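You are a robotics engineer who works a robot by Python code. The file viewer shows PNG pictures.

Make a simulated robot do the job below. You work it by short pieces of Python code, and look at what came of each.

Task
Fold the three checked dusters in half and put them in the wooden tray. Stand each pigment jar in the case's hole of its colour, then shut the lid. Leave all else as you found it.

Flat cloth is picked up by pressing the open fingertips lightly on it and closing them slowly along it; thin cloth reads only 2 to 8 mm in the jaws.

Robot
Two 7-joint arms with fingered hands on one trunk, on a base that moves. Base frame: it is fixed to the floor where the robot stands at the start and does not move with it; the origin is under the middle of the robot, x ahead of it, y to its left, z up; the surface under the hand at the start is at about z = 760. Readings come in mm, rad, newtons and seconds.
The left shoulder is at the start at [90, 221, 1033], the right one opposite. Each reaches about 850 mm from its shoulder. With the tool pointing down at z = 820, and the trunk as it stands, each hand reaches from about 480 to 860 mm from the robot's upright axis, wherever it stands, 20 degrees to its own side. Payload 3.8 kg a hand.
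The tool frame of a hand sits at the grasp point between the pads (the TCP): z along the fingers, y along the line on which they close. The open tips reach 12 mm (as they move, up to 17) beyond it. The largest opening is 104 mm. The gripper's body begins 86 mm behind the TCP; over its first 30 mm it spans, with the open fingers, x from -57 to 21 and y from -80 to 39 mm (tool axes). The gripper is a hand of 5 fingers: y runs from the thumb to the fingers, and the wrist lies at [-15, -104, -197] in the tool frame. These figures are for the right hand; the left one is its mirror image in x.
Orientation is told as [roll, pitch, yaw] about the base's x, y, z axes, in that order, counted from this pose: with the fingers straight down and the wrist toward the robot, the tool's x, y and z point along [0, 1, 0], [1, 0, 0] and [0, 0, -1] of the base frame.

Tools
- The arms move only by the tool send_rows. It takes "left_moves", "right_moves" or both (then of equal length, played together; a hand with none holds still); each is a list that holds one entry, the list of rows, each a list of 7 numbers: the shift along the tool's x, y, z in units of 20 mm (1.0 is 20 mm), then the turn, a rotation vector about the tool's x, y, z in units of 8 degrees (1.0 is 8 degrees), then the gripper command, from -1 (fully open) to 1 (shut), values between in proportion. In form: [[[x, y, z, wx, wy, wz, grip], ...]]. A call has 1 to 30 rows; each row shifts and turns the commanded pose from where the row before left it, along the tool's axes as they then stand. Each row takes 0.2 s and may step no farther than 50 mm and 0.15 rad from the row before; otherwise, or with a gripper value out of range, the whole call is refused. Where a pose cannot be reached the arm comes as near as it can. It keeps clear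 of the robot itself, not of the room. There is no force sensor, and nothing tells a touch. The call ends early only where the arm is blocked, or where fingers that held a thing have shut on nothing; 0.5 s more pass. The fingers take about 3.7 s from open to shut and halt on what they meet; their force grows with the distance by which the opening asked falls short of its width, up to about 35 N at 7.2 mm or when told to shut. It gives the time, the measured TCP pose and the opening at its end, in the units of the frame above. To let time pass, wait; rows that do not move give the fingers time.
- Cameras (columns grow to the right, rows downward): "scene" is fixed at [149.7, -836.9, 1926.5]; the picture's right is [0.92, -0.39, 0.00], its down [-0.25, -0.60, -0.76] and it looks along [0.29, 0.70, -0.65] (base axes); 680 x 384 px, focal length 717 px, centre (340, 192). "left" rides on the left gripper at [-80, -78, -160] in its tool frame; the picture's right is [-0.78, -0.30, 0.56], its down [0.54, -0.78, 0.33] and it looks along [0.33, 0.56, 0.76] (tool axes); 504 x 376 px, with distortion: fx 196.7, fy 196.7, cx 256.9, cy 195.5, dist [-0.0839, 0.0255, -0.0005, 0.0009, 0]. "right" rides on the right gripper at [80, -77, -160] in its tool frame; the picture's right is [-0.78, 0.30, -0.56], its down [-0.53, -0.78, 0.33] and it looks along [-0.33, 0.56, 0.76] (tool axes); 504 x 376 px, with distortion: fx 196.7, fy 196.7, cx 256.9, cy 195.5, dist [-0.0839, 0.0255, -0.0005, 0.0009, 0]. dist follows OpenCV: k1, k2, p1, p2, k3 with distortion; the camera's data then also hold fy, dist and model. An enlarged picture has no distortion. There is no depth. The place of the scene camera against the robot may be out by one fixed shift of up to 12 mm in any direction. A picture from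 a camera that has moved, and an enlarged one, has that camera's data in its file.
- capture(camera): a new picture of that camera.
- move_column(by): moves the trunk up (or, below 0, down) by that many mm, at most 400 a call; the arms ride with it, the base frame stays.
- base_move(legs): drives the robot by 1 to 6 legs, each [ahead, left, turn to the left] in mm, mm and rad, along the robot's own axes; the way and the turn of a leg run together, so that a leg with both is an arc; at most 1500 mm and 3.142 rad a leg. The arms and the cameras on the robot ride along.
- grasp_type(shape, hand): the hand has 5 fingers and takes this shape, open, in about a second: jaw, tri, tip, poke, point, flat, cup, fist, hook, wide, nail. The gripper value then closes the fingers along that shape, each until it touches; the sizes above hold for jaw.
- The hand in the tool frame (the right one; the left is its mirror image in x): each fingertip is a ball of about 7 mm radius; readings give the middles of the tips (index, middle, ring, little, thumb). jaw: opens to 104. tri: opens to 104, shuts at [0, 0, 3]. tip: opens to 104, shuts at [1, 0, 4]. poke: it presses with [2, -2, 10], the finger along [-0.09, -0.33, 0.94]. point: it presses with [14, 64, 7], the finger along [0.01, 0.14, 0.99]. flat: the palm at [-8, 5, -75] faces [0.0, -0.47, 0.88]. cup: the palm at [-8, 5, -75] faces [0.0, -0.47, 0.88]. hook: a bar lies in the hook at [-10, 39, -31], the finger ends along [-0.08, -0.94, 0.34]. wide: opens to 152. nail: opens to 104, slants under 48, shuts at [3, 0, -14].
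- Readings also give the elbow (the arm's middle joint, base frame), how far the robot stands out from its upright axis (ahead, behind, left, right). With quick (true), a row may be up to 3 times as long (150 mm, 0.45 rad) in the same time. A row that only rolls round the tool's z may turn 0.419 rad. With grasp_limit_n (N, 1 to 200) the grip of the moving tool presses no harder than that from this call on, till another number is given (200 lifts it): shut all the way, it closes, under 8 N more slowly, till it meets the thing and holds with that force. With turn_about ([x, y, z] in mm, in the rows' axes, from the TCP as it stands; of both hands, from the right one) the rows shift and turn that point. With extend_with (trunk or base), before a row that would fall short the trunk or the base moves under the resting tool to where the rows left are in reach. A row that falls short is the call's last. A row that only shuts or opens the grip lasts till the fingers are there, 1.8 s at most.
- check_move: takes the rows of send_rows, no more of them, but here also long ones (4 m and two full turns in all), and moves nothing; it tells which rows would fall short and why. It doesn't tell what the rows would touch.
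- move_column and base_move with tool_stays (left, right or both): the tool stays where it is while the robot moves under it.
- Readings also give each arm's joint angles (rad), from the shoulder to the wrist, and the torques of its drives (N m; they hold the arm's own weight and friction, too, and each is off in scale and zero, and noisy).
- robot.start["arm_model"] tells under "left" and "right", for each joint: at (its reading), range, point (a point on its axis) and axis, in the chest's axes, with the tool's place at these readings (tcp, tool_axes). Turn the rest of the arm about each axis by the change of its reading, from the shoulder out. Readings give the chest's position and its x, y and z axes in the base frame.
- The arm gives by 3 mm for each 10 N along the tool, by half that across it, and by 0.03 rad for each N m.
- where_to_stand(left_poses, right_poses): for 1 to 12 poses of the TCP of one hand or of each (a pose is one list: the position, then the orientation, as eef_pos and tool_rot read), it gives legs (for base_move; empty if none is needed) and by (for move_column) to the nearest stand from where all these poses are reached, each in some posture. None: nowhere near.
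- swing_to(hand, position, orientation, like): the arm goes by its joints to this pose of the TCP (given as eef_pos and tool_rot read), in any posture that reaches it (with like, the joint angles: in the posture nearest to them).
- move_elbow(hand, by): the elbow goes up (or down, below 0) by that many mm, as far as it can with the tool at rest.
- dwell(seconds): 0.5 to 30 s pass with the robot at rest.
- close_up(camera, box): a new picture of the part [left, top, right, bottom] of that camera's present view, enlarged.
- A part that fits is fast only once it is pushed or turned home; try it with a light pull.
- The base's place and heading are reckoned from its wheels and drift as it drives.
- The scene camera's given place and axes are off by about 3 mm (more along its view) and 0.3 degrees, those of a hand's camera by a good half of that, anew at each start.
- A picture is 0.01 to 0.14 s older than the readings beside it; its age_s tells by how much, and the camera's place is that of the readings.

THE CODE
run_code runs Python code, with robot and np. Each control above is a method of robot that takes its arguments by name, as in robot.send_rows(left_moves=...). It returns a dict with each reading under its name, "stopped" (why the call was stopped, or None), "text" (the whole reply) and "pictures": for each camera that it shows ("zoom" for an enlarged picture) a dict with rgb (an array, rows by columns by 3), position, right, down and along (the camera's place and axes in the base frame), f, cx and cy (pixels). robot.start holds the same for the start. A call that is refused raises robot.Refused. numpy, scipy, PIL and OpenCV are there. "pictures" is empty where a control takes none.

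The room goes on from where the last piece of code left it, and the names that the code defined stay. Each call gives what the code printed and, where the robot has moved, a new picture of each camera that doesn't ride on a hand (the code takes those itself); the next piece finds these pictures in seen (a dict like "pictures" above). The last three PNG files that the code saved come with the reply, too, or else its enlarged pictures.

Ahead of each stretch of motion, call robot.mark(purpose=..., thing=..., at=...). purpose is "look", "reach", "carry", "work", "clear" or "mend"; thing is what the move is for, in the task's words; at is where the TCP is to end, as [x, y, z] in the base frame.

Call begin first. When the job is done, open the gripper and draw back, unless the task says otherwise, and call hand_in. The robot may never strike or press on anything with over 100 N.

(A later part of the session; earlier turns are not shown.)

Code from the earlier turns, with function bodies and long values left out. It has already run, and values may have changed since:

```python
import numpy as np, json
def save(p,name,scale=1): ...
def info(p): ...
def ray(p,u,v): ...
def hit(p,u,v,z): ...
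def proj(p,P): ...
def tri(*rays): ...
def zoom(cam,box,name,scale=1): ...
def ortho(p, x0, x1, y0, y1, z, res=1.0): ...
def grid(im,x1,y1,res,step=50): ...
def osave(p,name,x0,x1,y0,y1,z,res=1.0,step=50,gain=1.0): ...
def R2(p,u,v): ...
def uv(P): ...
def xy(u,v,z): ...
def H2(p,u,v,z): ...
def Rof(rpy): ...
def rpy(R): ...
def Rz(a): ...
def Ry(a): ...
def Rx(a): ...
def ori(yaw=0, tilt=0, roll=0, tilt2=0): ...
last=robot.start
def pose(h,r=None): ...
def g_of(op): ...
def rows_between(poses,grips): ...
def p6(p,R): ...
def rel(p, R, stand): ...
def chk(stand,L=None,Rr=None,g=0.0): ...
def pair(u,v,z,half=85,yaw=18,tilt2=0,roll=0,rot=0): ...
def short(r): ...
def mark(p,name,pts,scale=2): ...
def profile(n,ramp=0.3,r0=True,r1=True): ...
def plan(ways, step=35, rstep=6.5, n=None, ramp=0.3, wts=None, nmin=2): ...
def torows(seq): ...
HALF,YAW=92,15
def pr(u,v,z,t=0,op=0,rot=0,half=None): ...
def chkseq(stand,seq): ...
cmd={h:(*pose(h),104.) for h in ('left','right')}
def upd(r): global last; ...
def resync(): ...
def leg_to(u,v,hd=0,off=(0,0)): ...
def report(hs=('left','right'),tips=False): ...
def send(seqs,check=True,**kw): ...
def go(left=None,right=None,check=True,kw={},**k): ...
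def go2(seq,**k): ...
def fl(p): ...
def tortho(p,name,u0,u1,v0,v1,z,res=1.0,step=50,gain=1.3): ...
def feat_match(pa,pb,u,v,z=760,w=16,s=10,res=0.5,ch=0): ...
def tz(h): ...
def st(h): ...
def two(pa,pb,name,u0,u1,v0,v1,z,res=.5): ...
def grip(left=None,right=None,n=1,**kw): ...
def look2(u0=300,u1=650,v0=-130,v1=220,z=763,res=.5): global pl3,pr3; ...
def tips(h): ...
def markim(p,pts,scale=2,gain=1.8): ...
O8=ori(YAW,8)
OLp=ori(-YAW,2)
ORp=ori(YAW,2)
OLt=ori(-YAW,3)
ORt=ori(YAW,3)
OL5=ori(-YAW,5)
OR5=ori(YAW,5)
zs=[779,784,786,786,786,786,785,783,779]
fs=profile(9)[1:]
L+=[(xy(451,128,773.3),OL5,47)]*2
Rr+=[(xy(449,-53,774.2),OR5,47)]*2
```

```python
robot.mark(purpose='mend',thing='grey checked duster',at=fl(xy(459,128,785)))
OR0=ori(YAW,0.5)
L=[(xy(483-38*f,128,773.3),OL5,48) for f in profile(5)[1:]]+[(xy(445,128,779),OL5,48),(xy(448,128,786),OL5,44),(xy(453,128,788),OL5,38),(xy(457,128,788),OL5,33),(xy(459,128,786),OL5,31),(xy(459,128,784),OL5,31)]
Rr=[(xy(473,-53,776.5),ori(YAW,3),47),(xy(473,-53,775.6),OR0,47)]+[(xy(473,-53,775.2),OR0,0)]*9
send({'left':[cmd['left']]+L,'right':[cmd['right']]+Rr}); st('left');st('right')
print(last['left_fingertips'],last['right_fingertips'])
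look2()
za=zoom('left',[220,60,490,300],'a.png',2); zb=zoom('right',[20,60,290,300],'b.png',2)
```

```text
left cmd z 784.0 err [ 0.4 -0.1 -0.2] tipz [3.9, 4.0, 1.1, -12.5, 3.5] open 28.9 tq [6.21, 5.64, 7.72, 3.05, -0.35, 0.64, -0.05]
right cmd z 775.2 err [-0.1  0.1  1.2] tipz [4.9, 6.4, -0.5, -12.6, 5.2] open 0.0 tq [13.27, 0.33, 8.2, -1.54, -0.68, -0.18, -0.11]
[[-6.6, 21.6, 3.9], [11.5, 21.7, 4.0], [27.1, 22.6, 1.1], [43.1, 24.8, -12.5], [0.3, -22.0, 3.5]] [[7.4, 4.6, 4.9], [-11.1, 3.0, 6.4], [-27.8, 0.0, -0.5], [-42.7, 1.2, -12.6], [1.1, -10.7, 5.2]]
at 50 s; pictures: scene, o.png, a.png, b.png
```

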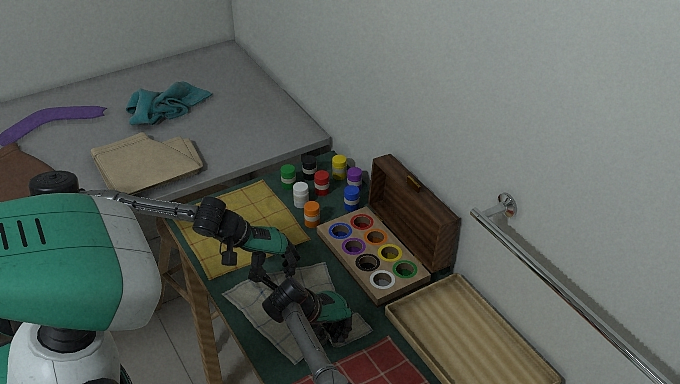

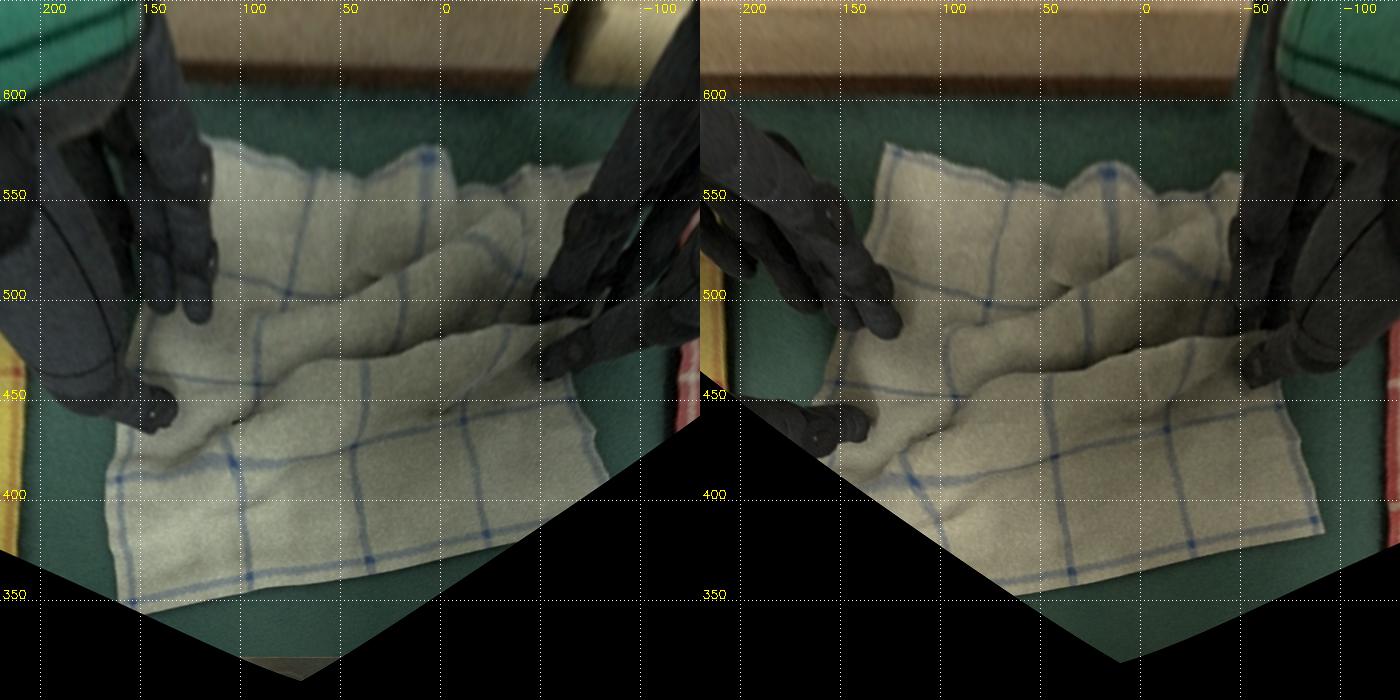

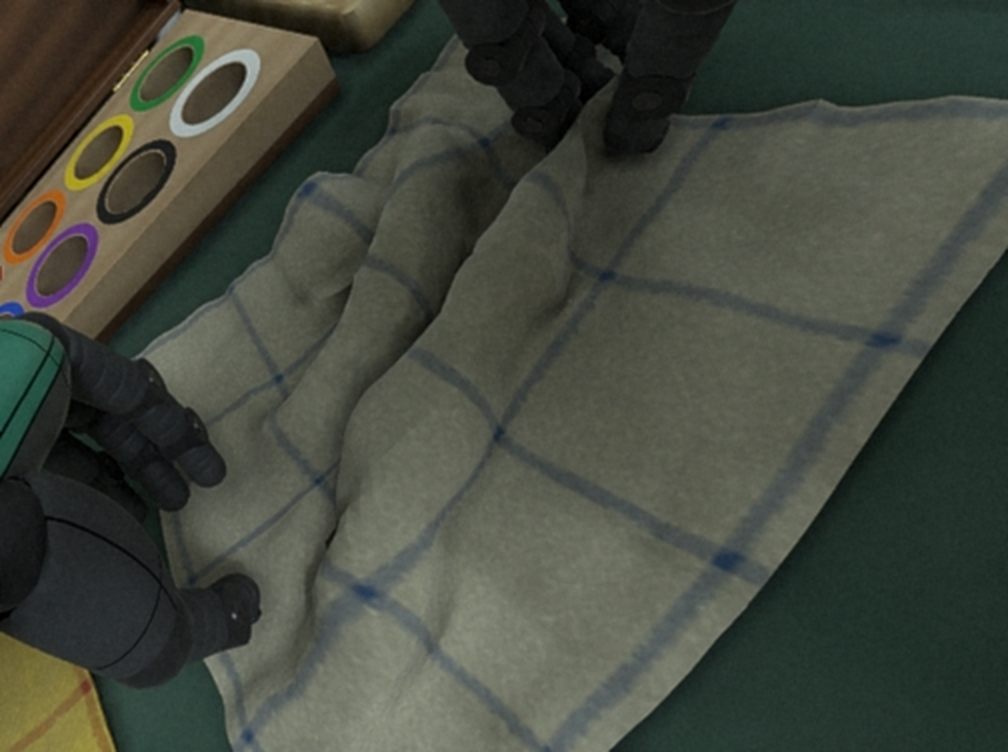

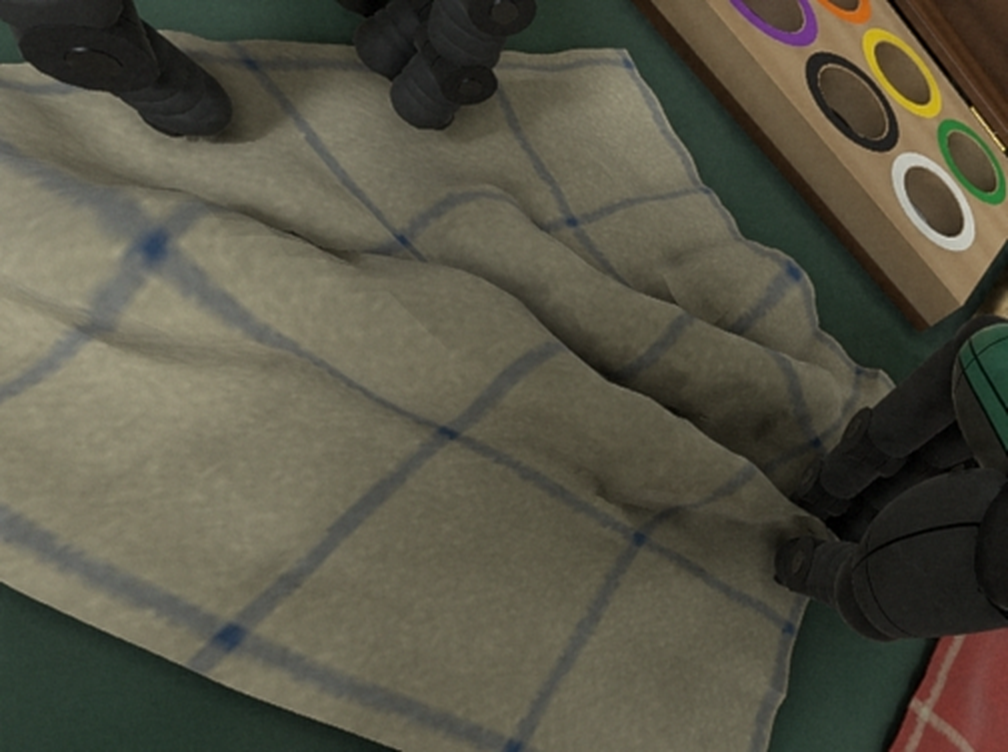

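```python
robot.mark(purpose='work',thing='grey checked duster',at=fl(xy(494,126,772.7)))
L=[(xy(457,127,777),OL5,32),(xy(457,127,772.7),OL5,33),(xy(457,127,772.7),OL5,33)]+[(xy(457+37*f,127-3*f,772.7),OL5,33) for f in profile(5)[1:]]
send({'left':[cmd['left']]+L}); st('left');st('right')
print(last['left_fingertips'],last['right_fingertips'])
look2()
za=zoom('left',[220,60,490,300],'a.png',2); zb=zoom('right',[20,60,290,300],'b.png',2)
```

```text
left cmd z 772.7 err [-1.6 -0.1  1. ] tipz [4.1, 3.7, 0.8, -11.8, 1.5] open 31.8 tq [6.49, 4.91, 6.91, 2.91, -0.41, 0.83, 0.0]
right cmd z 775.2 err [-0.8  0.2  0.8] tipz [5.3, 5.2, -0.5, -12.6, 4.2] open 0.0 tq [14.2, 1.01, 8.25, -1.13, -0.64, -0.08, -0.1]
[[-5.8, 22.3, 4.1], [10.6, 23.0, 3.7], [28.0, 24.5, 0.8], [43.2, 25.9, -11.8], [0.4, -18.1, 1.5]] [[3.8, 5.4, 5.3], [-11.9, 2.2, 5.2], [-27.8, 0.0, -0.5], [-42.7, 1.2, -12.6], [-0.6, -9.7, 4.2]]
at 52 s; pictures: scene, o.png, a.png, b.png
```

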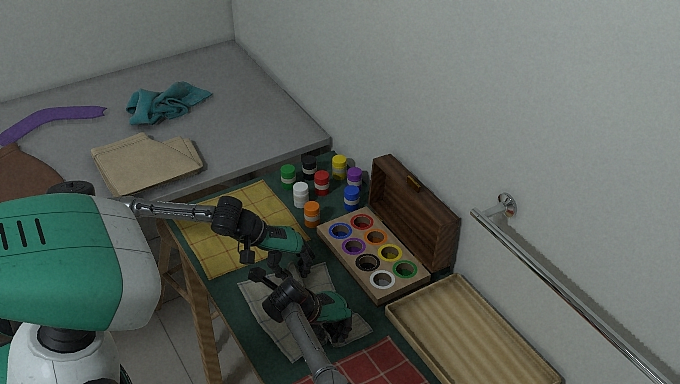

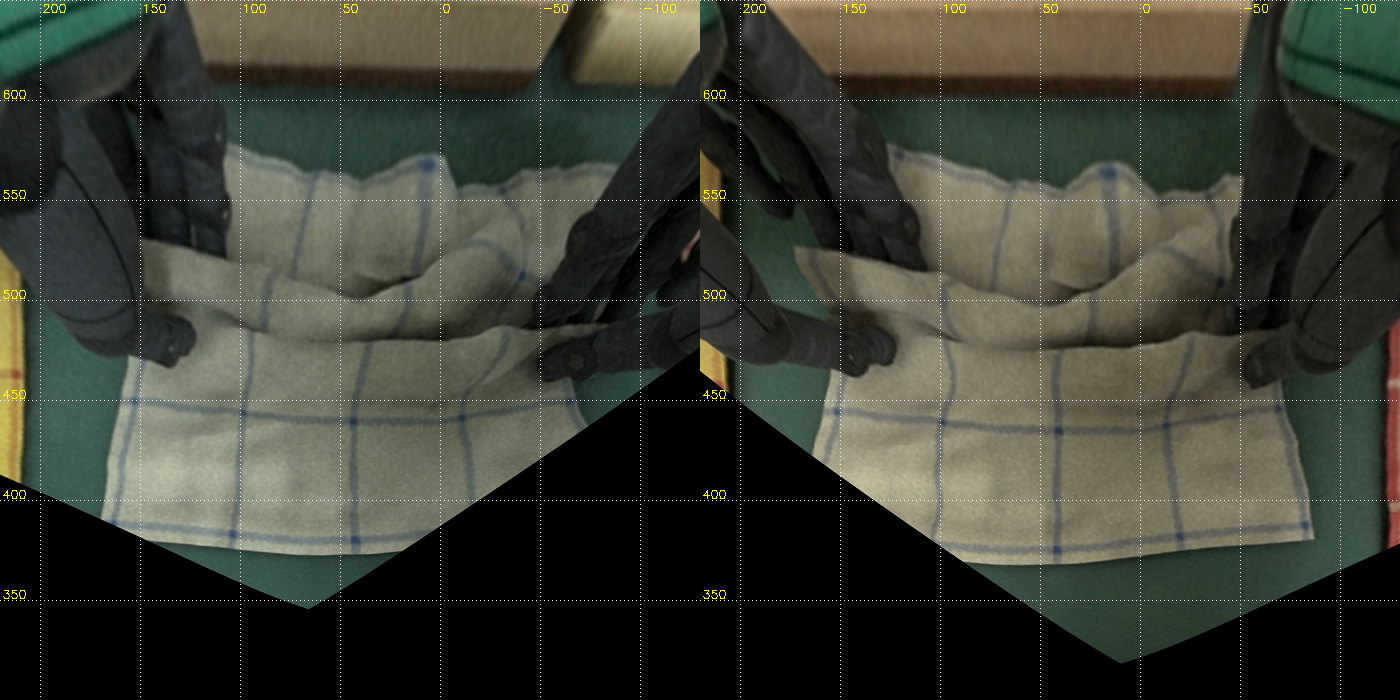

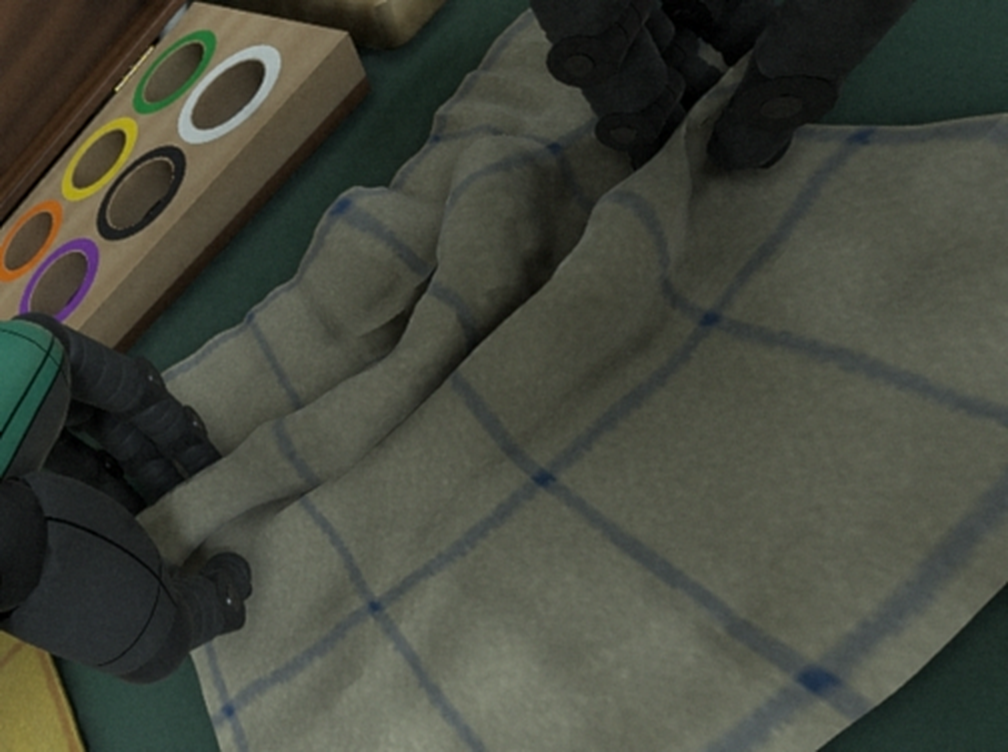

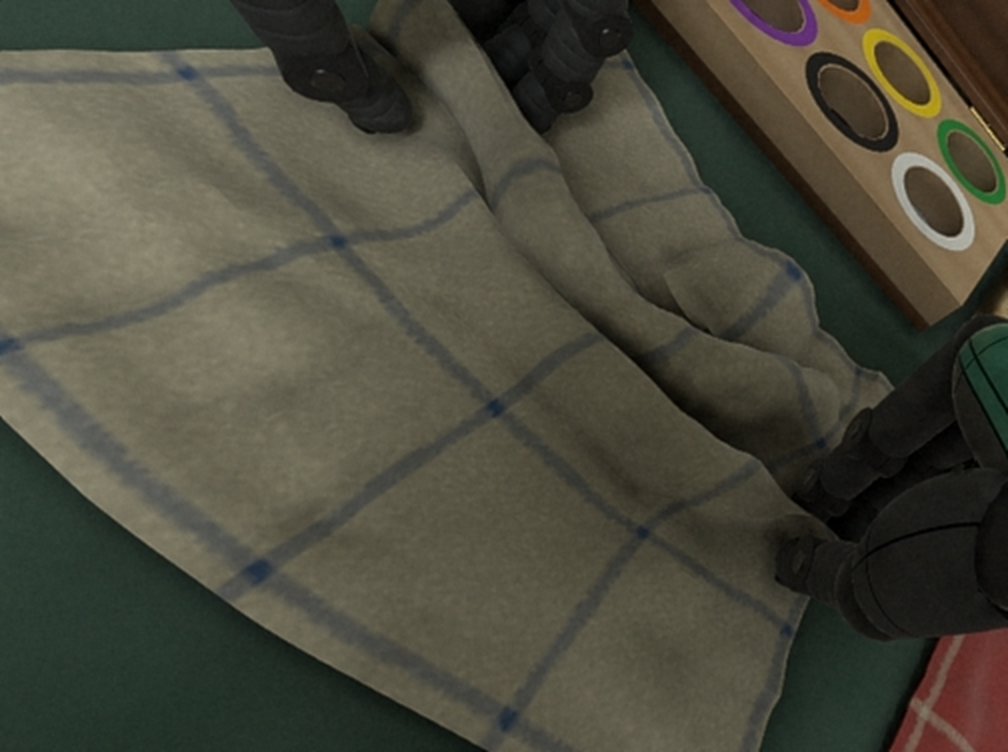

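```python
OL0=ori(-YAW,0.5)
L=[(xy(491,124,776.5),ori(-YAW,3),33),(xy(486,124.5,776),OL0,33),(xy(481,125,775.5),OL0,33)]+[(xy(480,125,775),OL0,0)]*7
send({'left':[cmd['left']]+L}); st('left');st('right')
print(last['left_fingertips'],last['right_fingertips'])
look2()
za=zoom('left',[220,60,490,300],'a.png',2); zb=zoom('right',[20,60,290,300],'b.png',2)
```

```text
left cmd z 775.0 err [ 0.2  0.8 -0.3] tipz [4.8, 4.5, 1.3, -11.9, 4.6] open 0.0 tq [6.55, 5.03, 6.81, 2.67, -0.26, 0.46, -0.1]
right cmd z 775.2 err [-0.5  0.1  0.8] tipz [5.3, 5.2, -0.5, -12.6, 4.2] open 0.0 tq [13.07, 0.66, 8.19, -1.71, -0.66, -0.16, -0.09]
[[-7.3, 6.3, 4.8], [11.2, 5.5, 4.5], [27.3, 1.2, 1.3], [43.1, 1.9, -11.9], [-1.5, -9.4, 4.6]] [[3.8, 5.4, 5.3], [-11.9, 2.2, 5.2], [-27.8, 0.0, -0.5], [-42.7, 1.2, -12.6], [-0.6, -9.7, 4.2]]
at 56 s; pictures: scene, o.png, a.png, b.png
```

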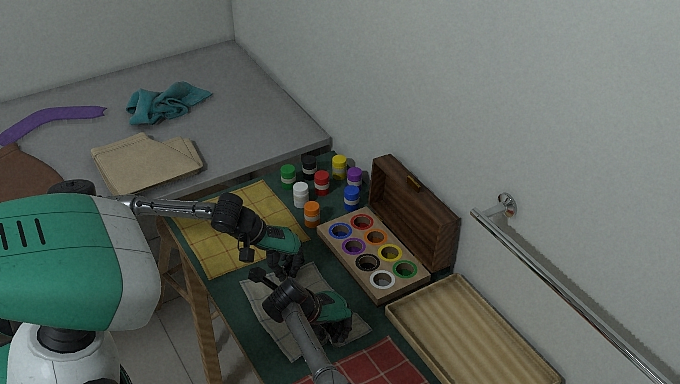

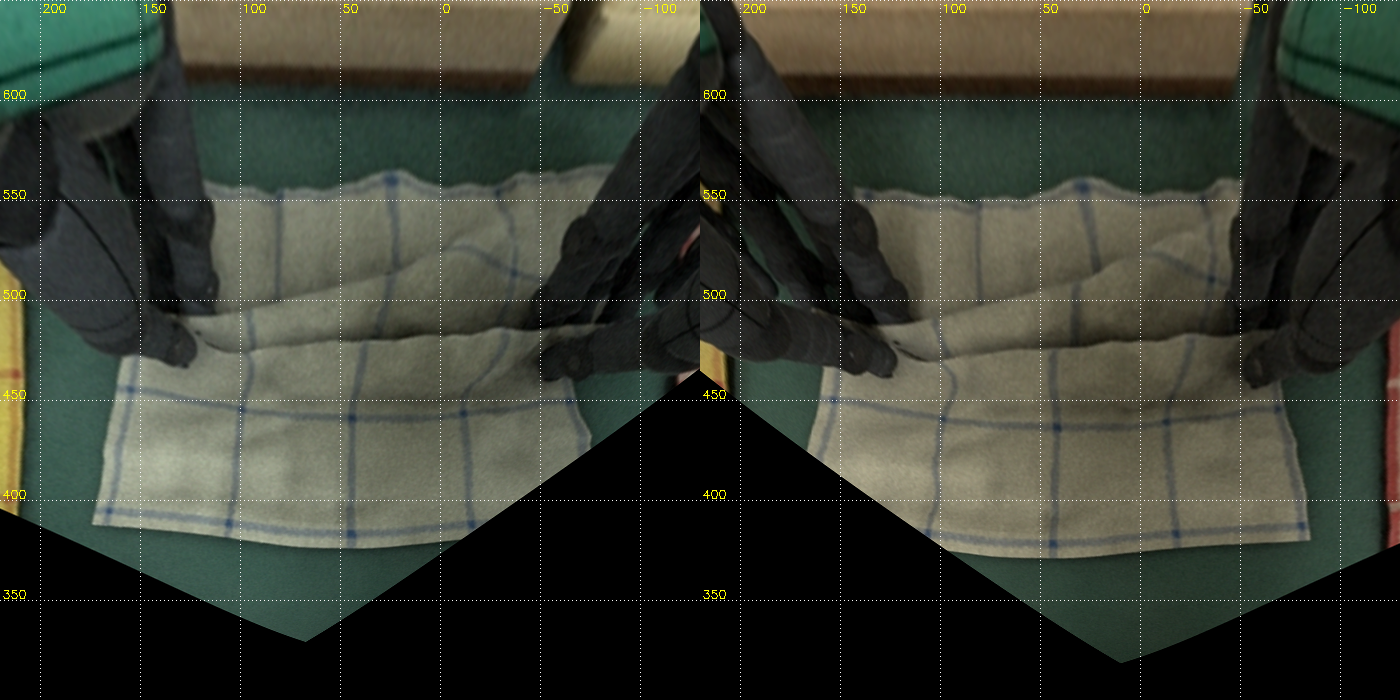

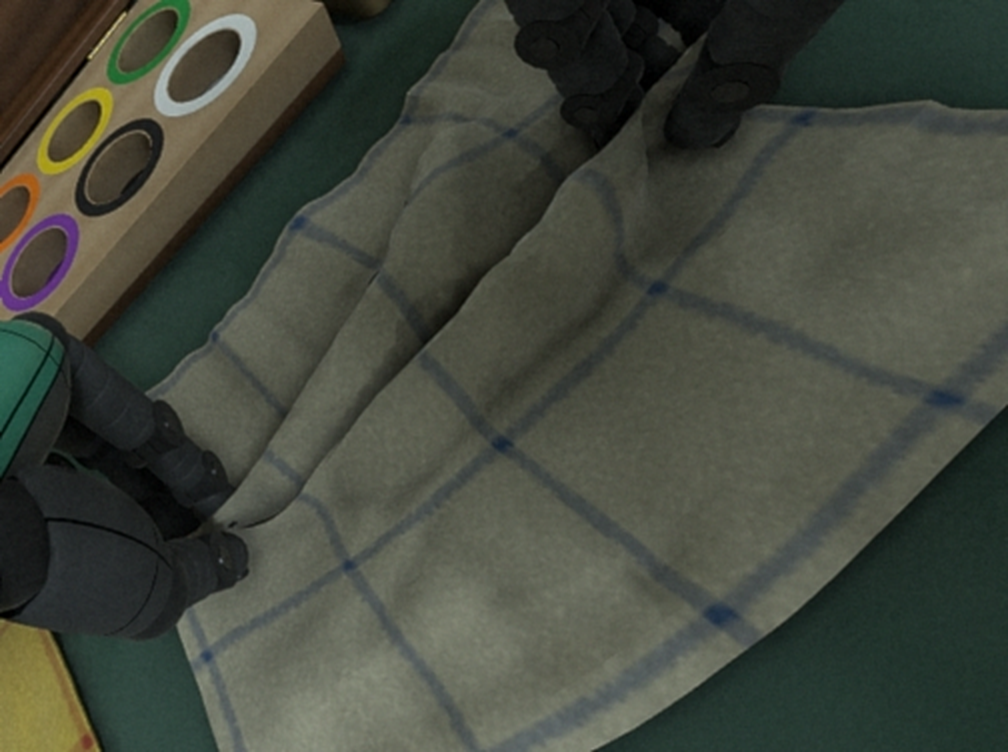

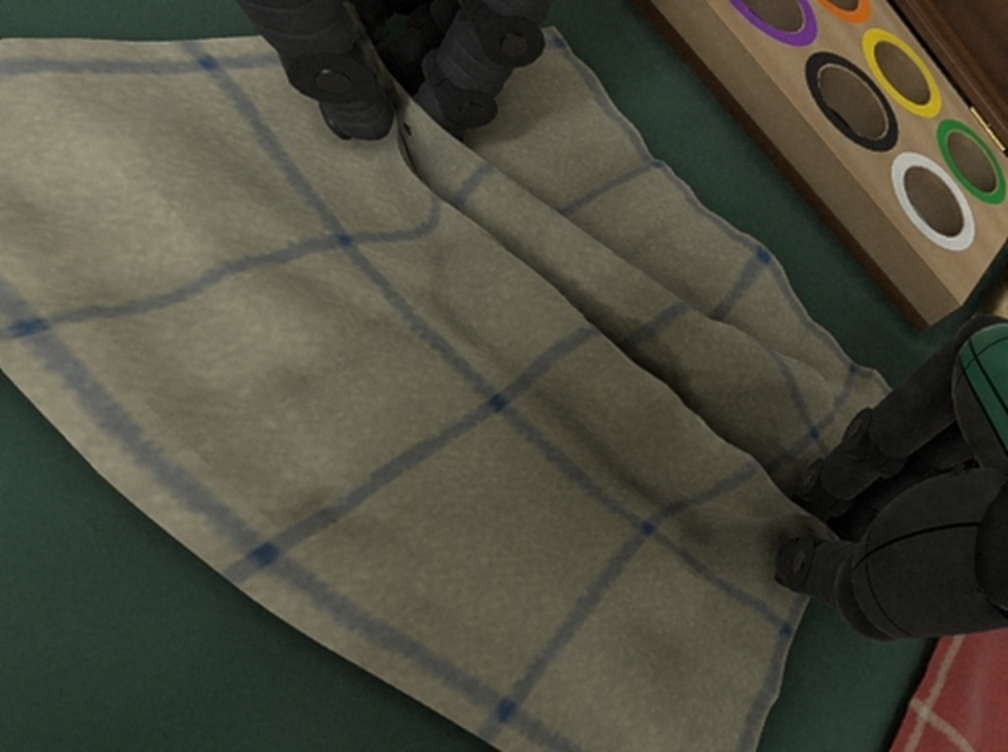

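```python
robot.mark(purpose='work',thing='grey checked duster',at=fl(pr(490,10,900,half=91)[1][0]))
go2([pr(477,36,830,0,rot=-1.5,half=90),pr(490,10,900,4,half=91)],step=16); report(tips=True)
za=zoom('left',[220,60,490,376],'a.png',2); zb=zoom('right',[20,60,290,376],'b.png',2)
zs=zoom('scene',[220,180,440,350],'c.png',2)
```

```text
rows 11 t 58.4
left uv [489.6 101.5 899.1] err [-0.4  0.5 -0.9] rot err deg [ 0.2 -0.1  0.3] open 0.0 q [1.27, 1.05, -0.74, 2.09, 1.06, -1.39, 0.58]
   tips [[-7.8, 5.7, 5.2], [11.2, 5.5, 4.5], [27.3, 1.2, 1.3], [43.1, 1.9, -11.9], [-1.5, -9.4, 4.6]] 
   tq [8.38, 2.79, 7.73, 2.02, -0.34, 0.55, -0.09]
right uv [489.7 -81.2 900.3] err [-0.3 -0.2  0.3] rot err deg [ 0.3 -0.   0.2] open 0.0 q [2.0, 0.5, -1.56, 1.88, -2.08, 1.33, -1.96]
   tips [[3.8, 5.4, 5.3], [-11.8, 3.8, 6.1], [-27.8, 0.0, -0.5], [-42.7, 1.2, -12.6], [-0.6, -9.7, 4.2]] 
   tq [13.86, 0.48, 8.24, -2.65, -0.76, -0.18, -0.09]
at 60 s; pictures: scene, a.png, b.png, c.png
```

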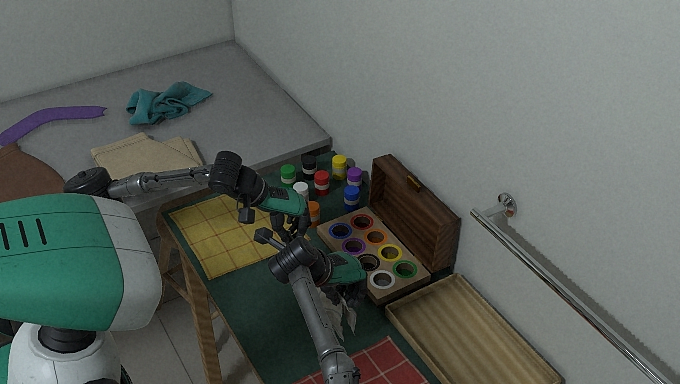

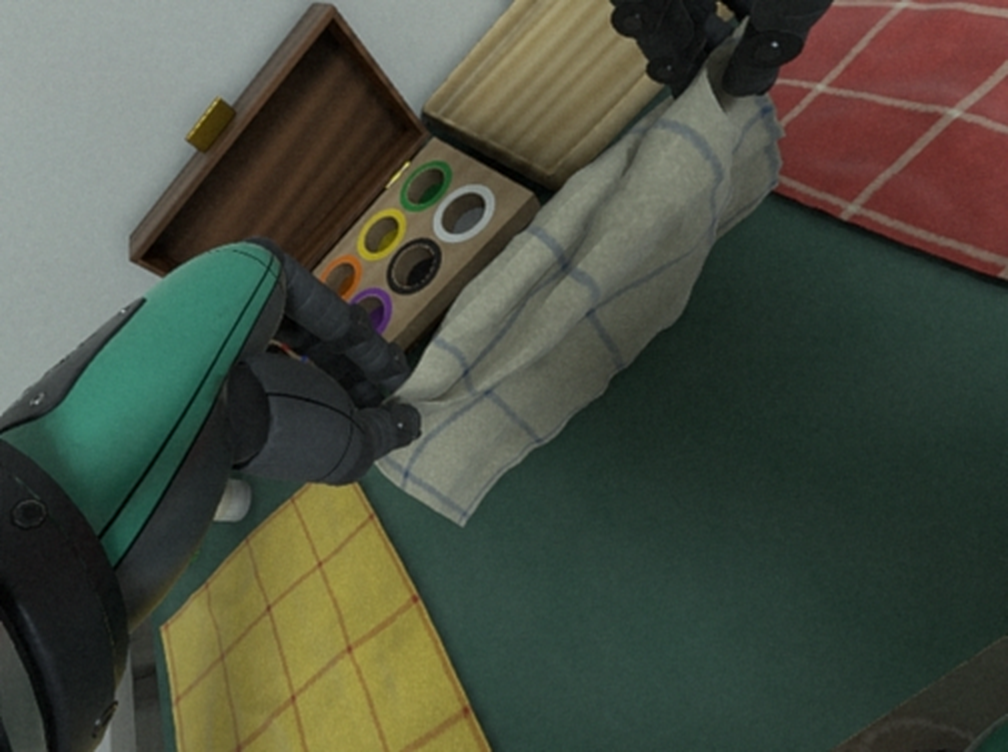

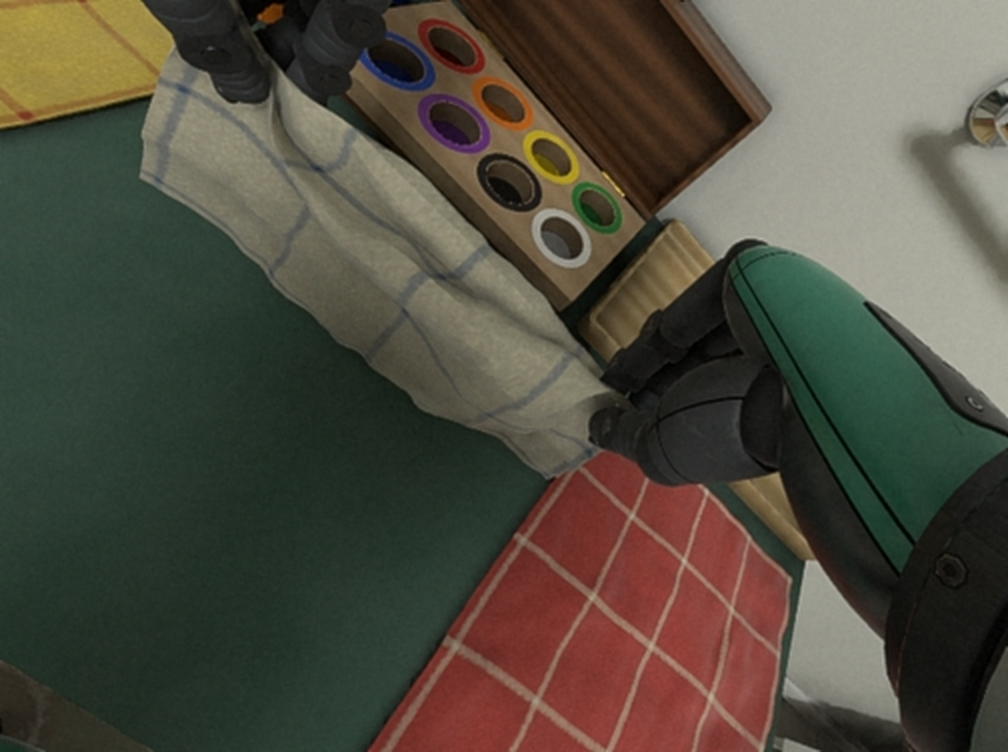

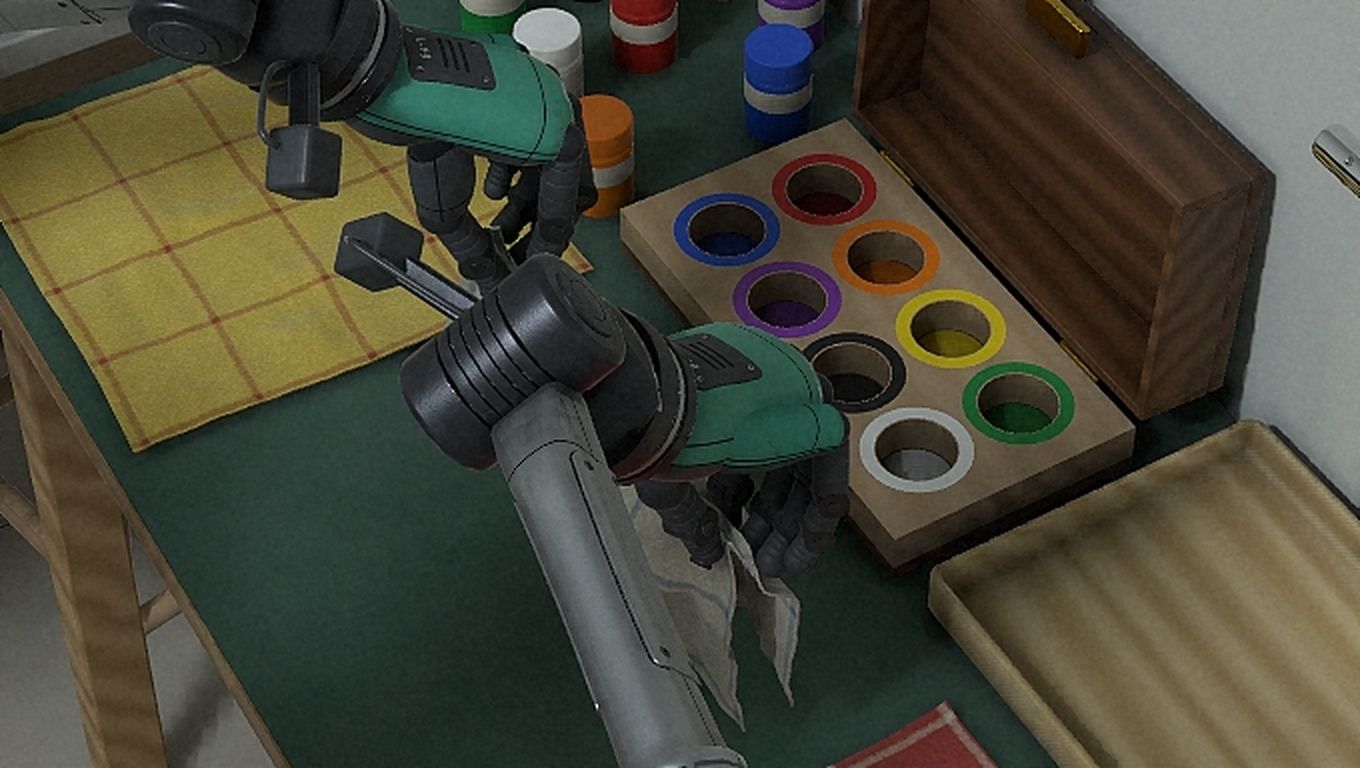

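```python
for a,b in [((622,365),(366,360)),((541,443),(272,276)),((464,526),(139,178))]:
    P,e=tri(R2(za,*a),R2(zb,*b)); print(uv(P),np.array(e))
VT=-225
robot.mark(purpose='carry',thing='grey checked duster',at=fl(pr(668,VT,786,half=91)[1][0]))
full=[pr(545,-120,908,12,half=91),pr(650,-210,908,22,half=91),pr(735,VT,895,29,half=91),pr(765,VT,878,30,half=91),pr(740,VT,848,30,half=91),pr(700,VT,810,28,half=91),pr(668,VT,787,26,half=91)]
print(short(robot.check_move(left_moves=[torows([cmd['left']]+[s[0] for s in full])],right_moves=[torows([cmd['right']]+[s[1] for s in full])])))
```

```text
[471.3  14.3 786.8] [3. 3.]
[470.5  77.5 786.8] [2.2 2.2]
[461.2 141.5 796.5] [2.9 2.9]
every row is in reach
at 60 s; pictures: scene
```

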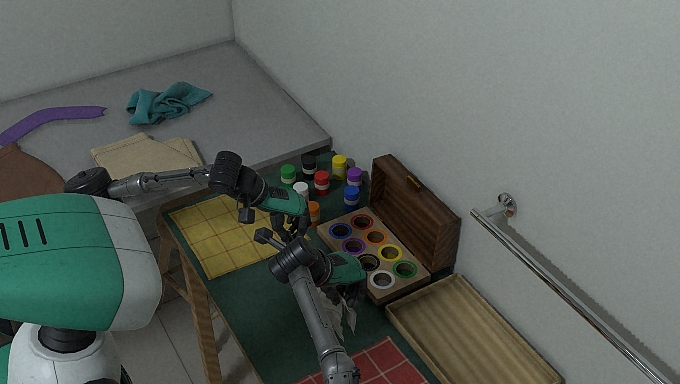

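```python
go2([pr(545,-120,920,12,half=91),pr(650,-210,920,22,half=91),pr(725,VT,902,29,half=91),pr(750,VT,884,30,half=91)],step=22); report()
za=zoom('left',[200,60,490,376],'a.png',2); zb=zoom('right',[20,60,310,376],'b.png',2)
zs=zoom('scene',[370,230,590,384],'c.png',2)
```

```text
rows 23 t 65.3
left uv [ 749.2 -133.9  882.1] err [-0.8  0.1 -1.9] rot err deg [ 0.1 -0.1  0.1] open 0.0 q [1.58, 0.05, -1.11, 0.89, 0.32, -0.79, 0.69]
right uv [ 749.7 -316.3  883.6] err [-0.3 -0.3 -0.4] rot err deg [-0.2  0.1  0. ] open 0.0 q [1.82, 0.7, -1.6, 1.19, -2.27, 0.47, -2.51]
at 66 s; pictures: scene, a.png, b.png, c.png
```

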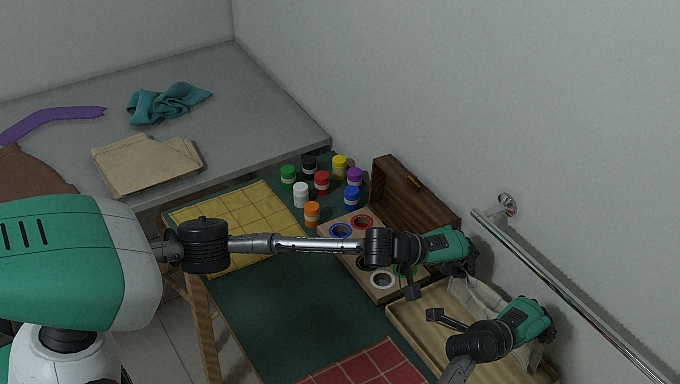

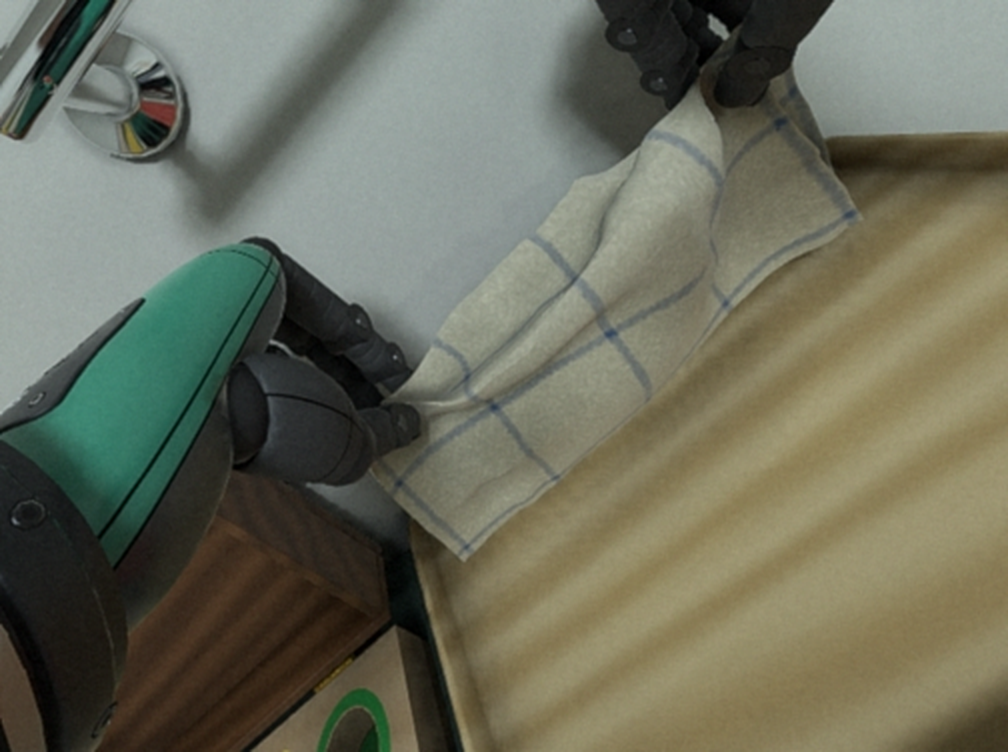

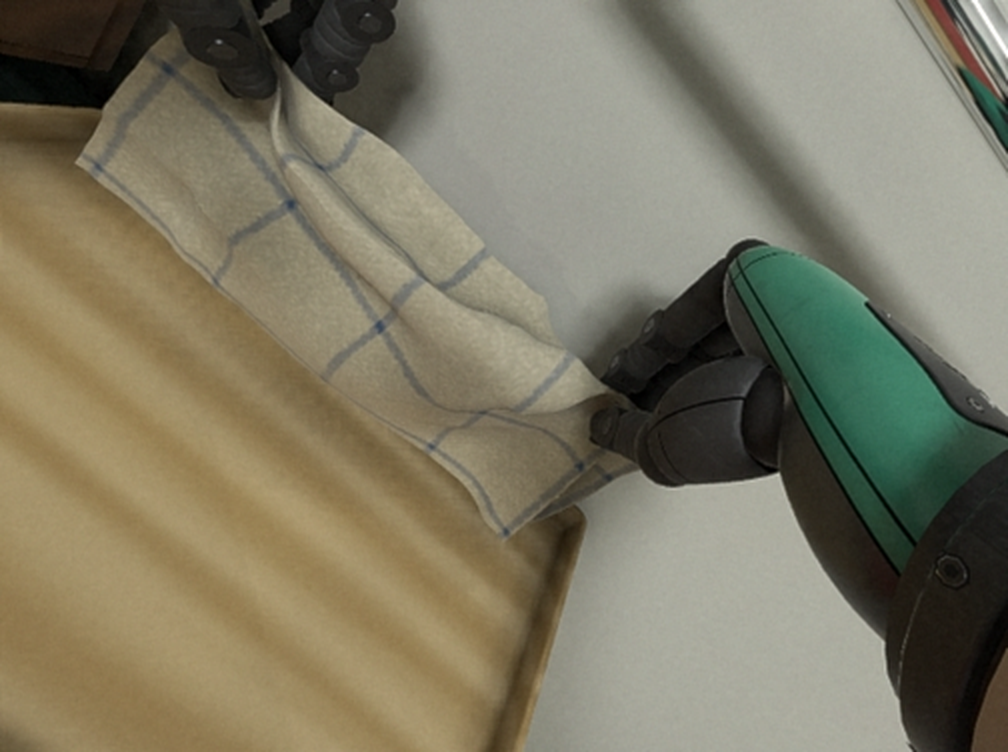

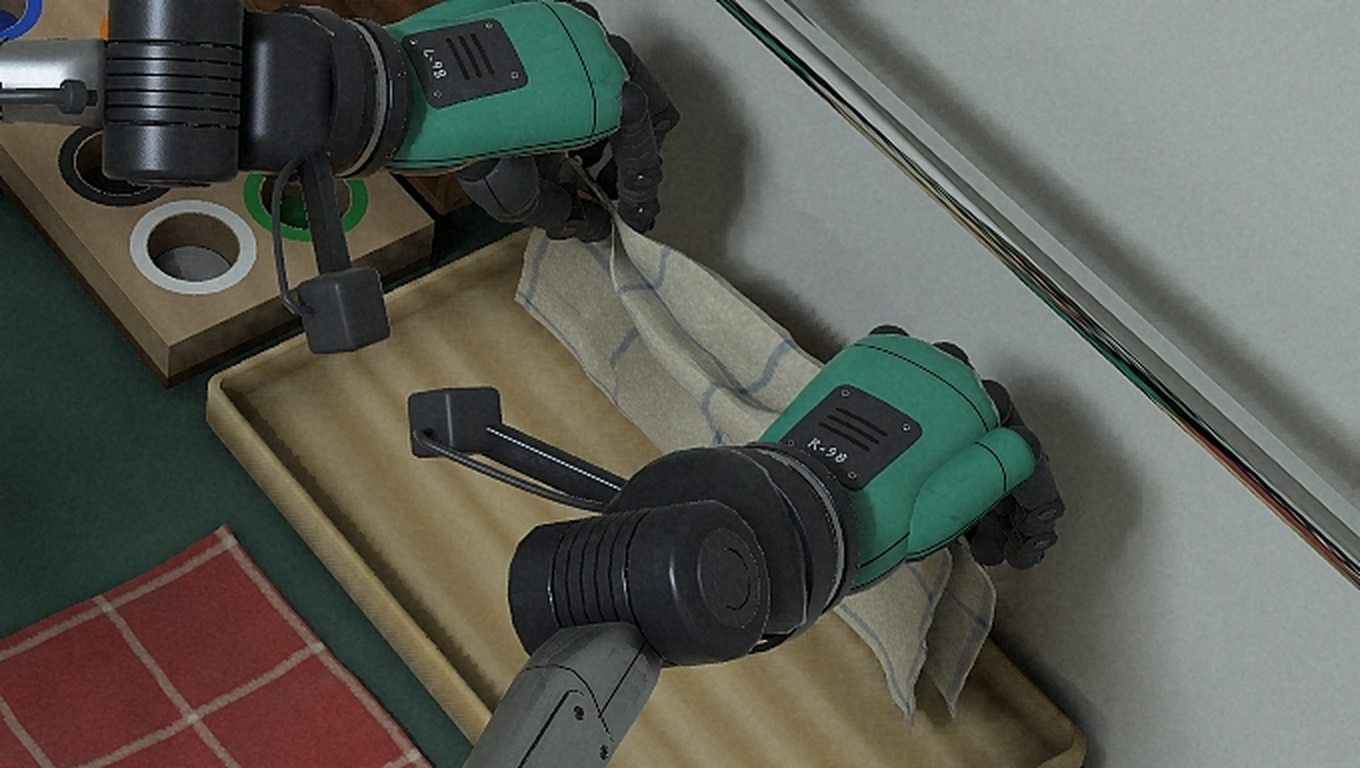

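```python
for n,a,b in [('mid',(650,400),(328,378)),('lq',(557,479),(217,283)),('rq',(727,305),(431,448)),('Lc',(464,560),(76,161)),('Rc',(862,217),(505,540))]:
    P,e=tri(R2(za,*a),R2(zb,*b)); print(n,uv(P),np.array(e))
print('far right corner',uv(tri(R2(zs,950,720),R2(zb,535,520))[0]), 'near right',uv(tri(R2(zs,911,722),R2(zb,505,540))[0]))
print('tray far right outer',uv(H2(zb,586,512,782)),'left',uv(H2(za,411,520,782)))
```

```text
mid [ 763.3 -216.4  765.3] [0.6 0.6]
lq [ 755.1 -153.8  775.3] [1.4 1.4]
rq [ 777.1 -280.4  762.4] [1.6 1.6]
Lc [744.8 -91.5 787.5] [1.6 1.6]
Rc [ 769.  -349.6  755.6] [1.6 1.6]
far right corner [ 759.1 -347.7  785.8] near right [ 746.6 -339.5  779.1]
tray far right outer [ 799.7 -380.9  782. ] left [800.6 -61.8 782. ]
at 66 s; pictures: none, as the robot has not moved
```

```python
VT=-224
go2([pr(744,VT,868,30,half=91),pr(722,VT,842,30,half=91),pr(692,VT,811,28,half=91),pr(670,VT,795,27,half=91),pr(658,VT,791,26,half=91)],step=14); report()
za=zoom('left',[200,60,490,376],'a.png',2); zb=zoom('right',[20,60,310,376],'b.png',2)
zs=zoom('scene',[370,230,590,384],'c.png',2)
```

```text
rows 13 t 68.8
left uv [ 656.9 -132.9  789.1] err [-1.1  0.1 -1.9] rot err deg [-0.  -0.1  0. ] open 0.0 q [1.34, 0.26, -1.18, 1.37, 0.16, -0.98, 0.91]
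right uv [ 657.7 -315.3  790.9] err [-0.3 -0.3 -0.1] rot err deg [-0.3 -0.   0.1] open 0.0 q [1.59, 0.92, -1.53, 1.6, -2.66, 0.57, -2.18]
at 69 s; pictures: scene, a.png, b.png, c.png
```

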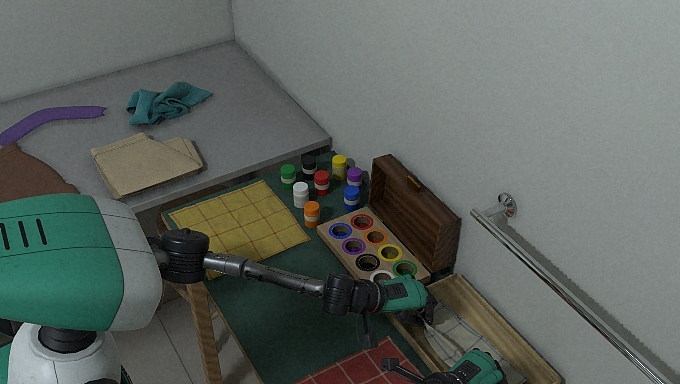

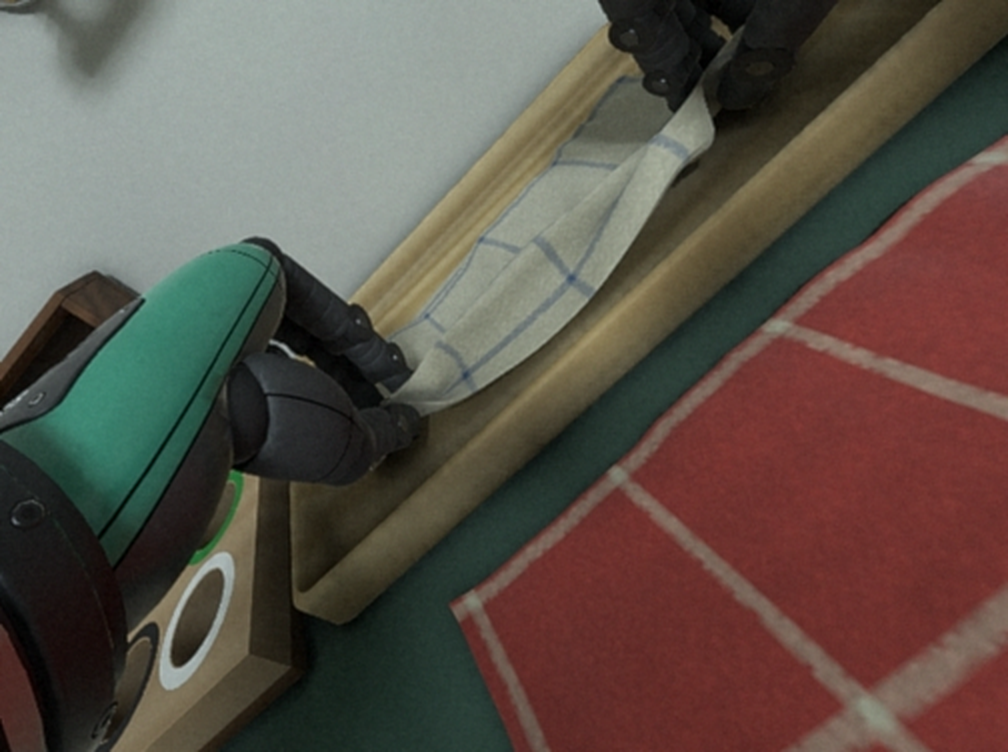

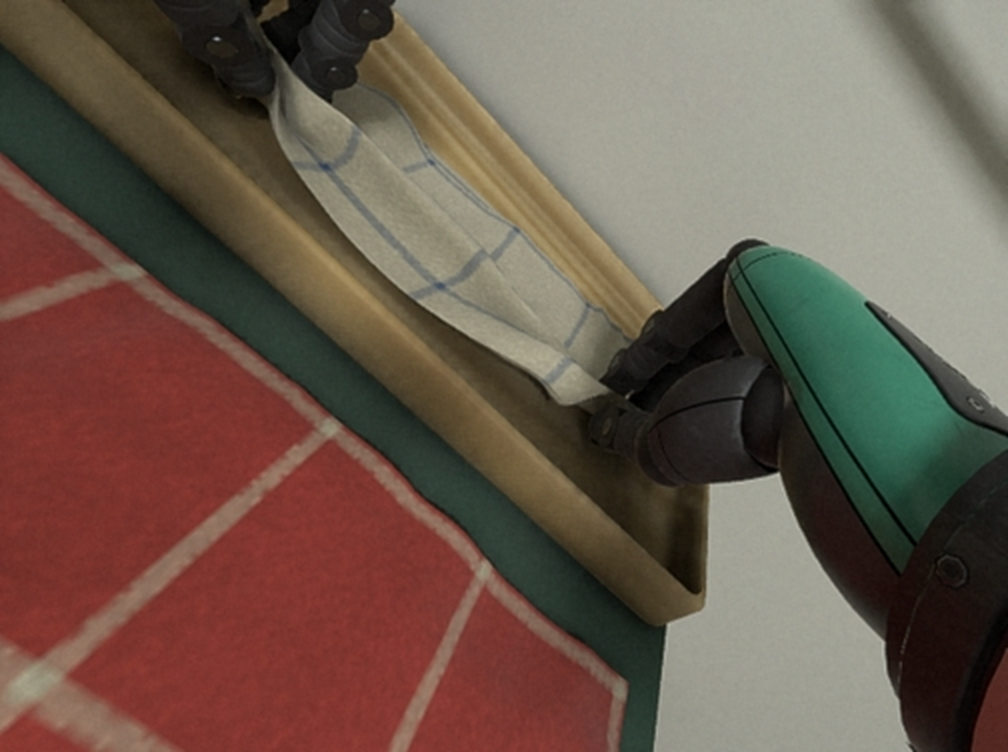

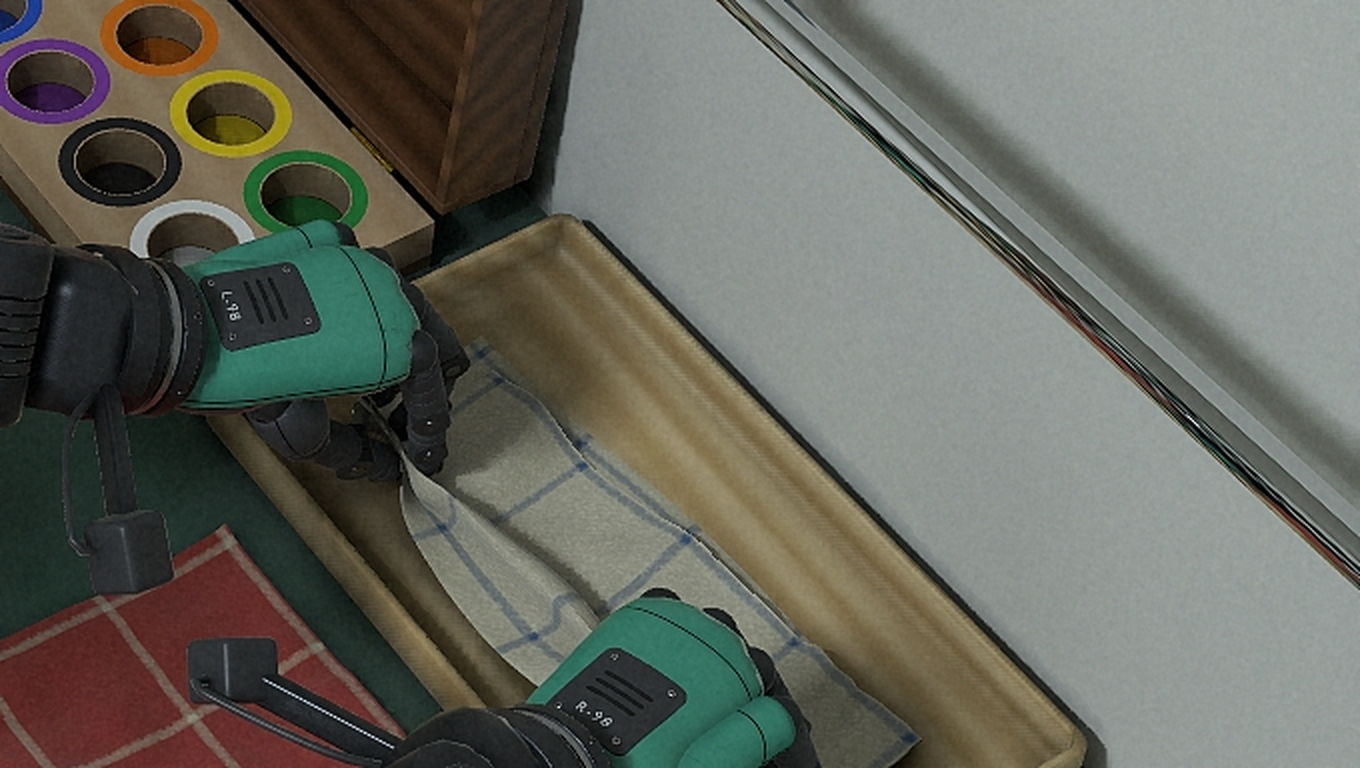

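```python
robot.mark(purpose='clear',thing='grey checked duster',at=fl(pr(630,VT,840,half=91)[1][0]))
seq=[pr(658,VT,792,26,6,half=91),pr(658,VT,793,25,12,half=91),pr(658,VT,795,23,18,half=91),pr(657,VT,798,21,24,half=91),pr(655,VT,802,19,29,half=91),pr(652,VT,808,17,34,half=91),pr(647,VT,817,15,39,half=91),pr(640,VT,829,13,40,half=91),pr(628,VT-2,841,11,40,half=91)]
W={'left':[cmd['left']]+[s[0] for s in seq],'right':[cmd['right']]+[s[1] for s in seq]}
send(W); 
robot.mark(purpose='reach',thing='red checked duster',at=fl(pr(447,-249,800)[1][0]))
go2([pr(540,-238,850,6,40),pr(452,-249,805,3,40)],step=30); report()
look2(300,820,-420,-50,765,0.6)
zs=zoom('scene',[370,230,590,384],'c.png',2)
```

```text
rows 9 t 74.4
left uv [ 450.8 -156.4  803.6] err [-1.2  0.6 -1.4] rot err deg [-0.   0.   0.1] open 39.2 q [1.3, 0.34, -1.16, 1.94, 0.5, -1.61, 1.02]
right uv [ 450.7 -341.7  805.6] err [-1.3 -0.7  0.6] rot err deg [-0.2  0.1  0.1] open 41.1 q [1.78, 1.39, -1.61, 2.22, -2.11, 0.93, -2.4]
at 74 s; pictures: scene, o.png, c.png
```

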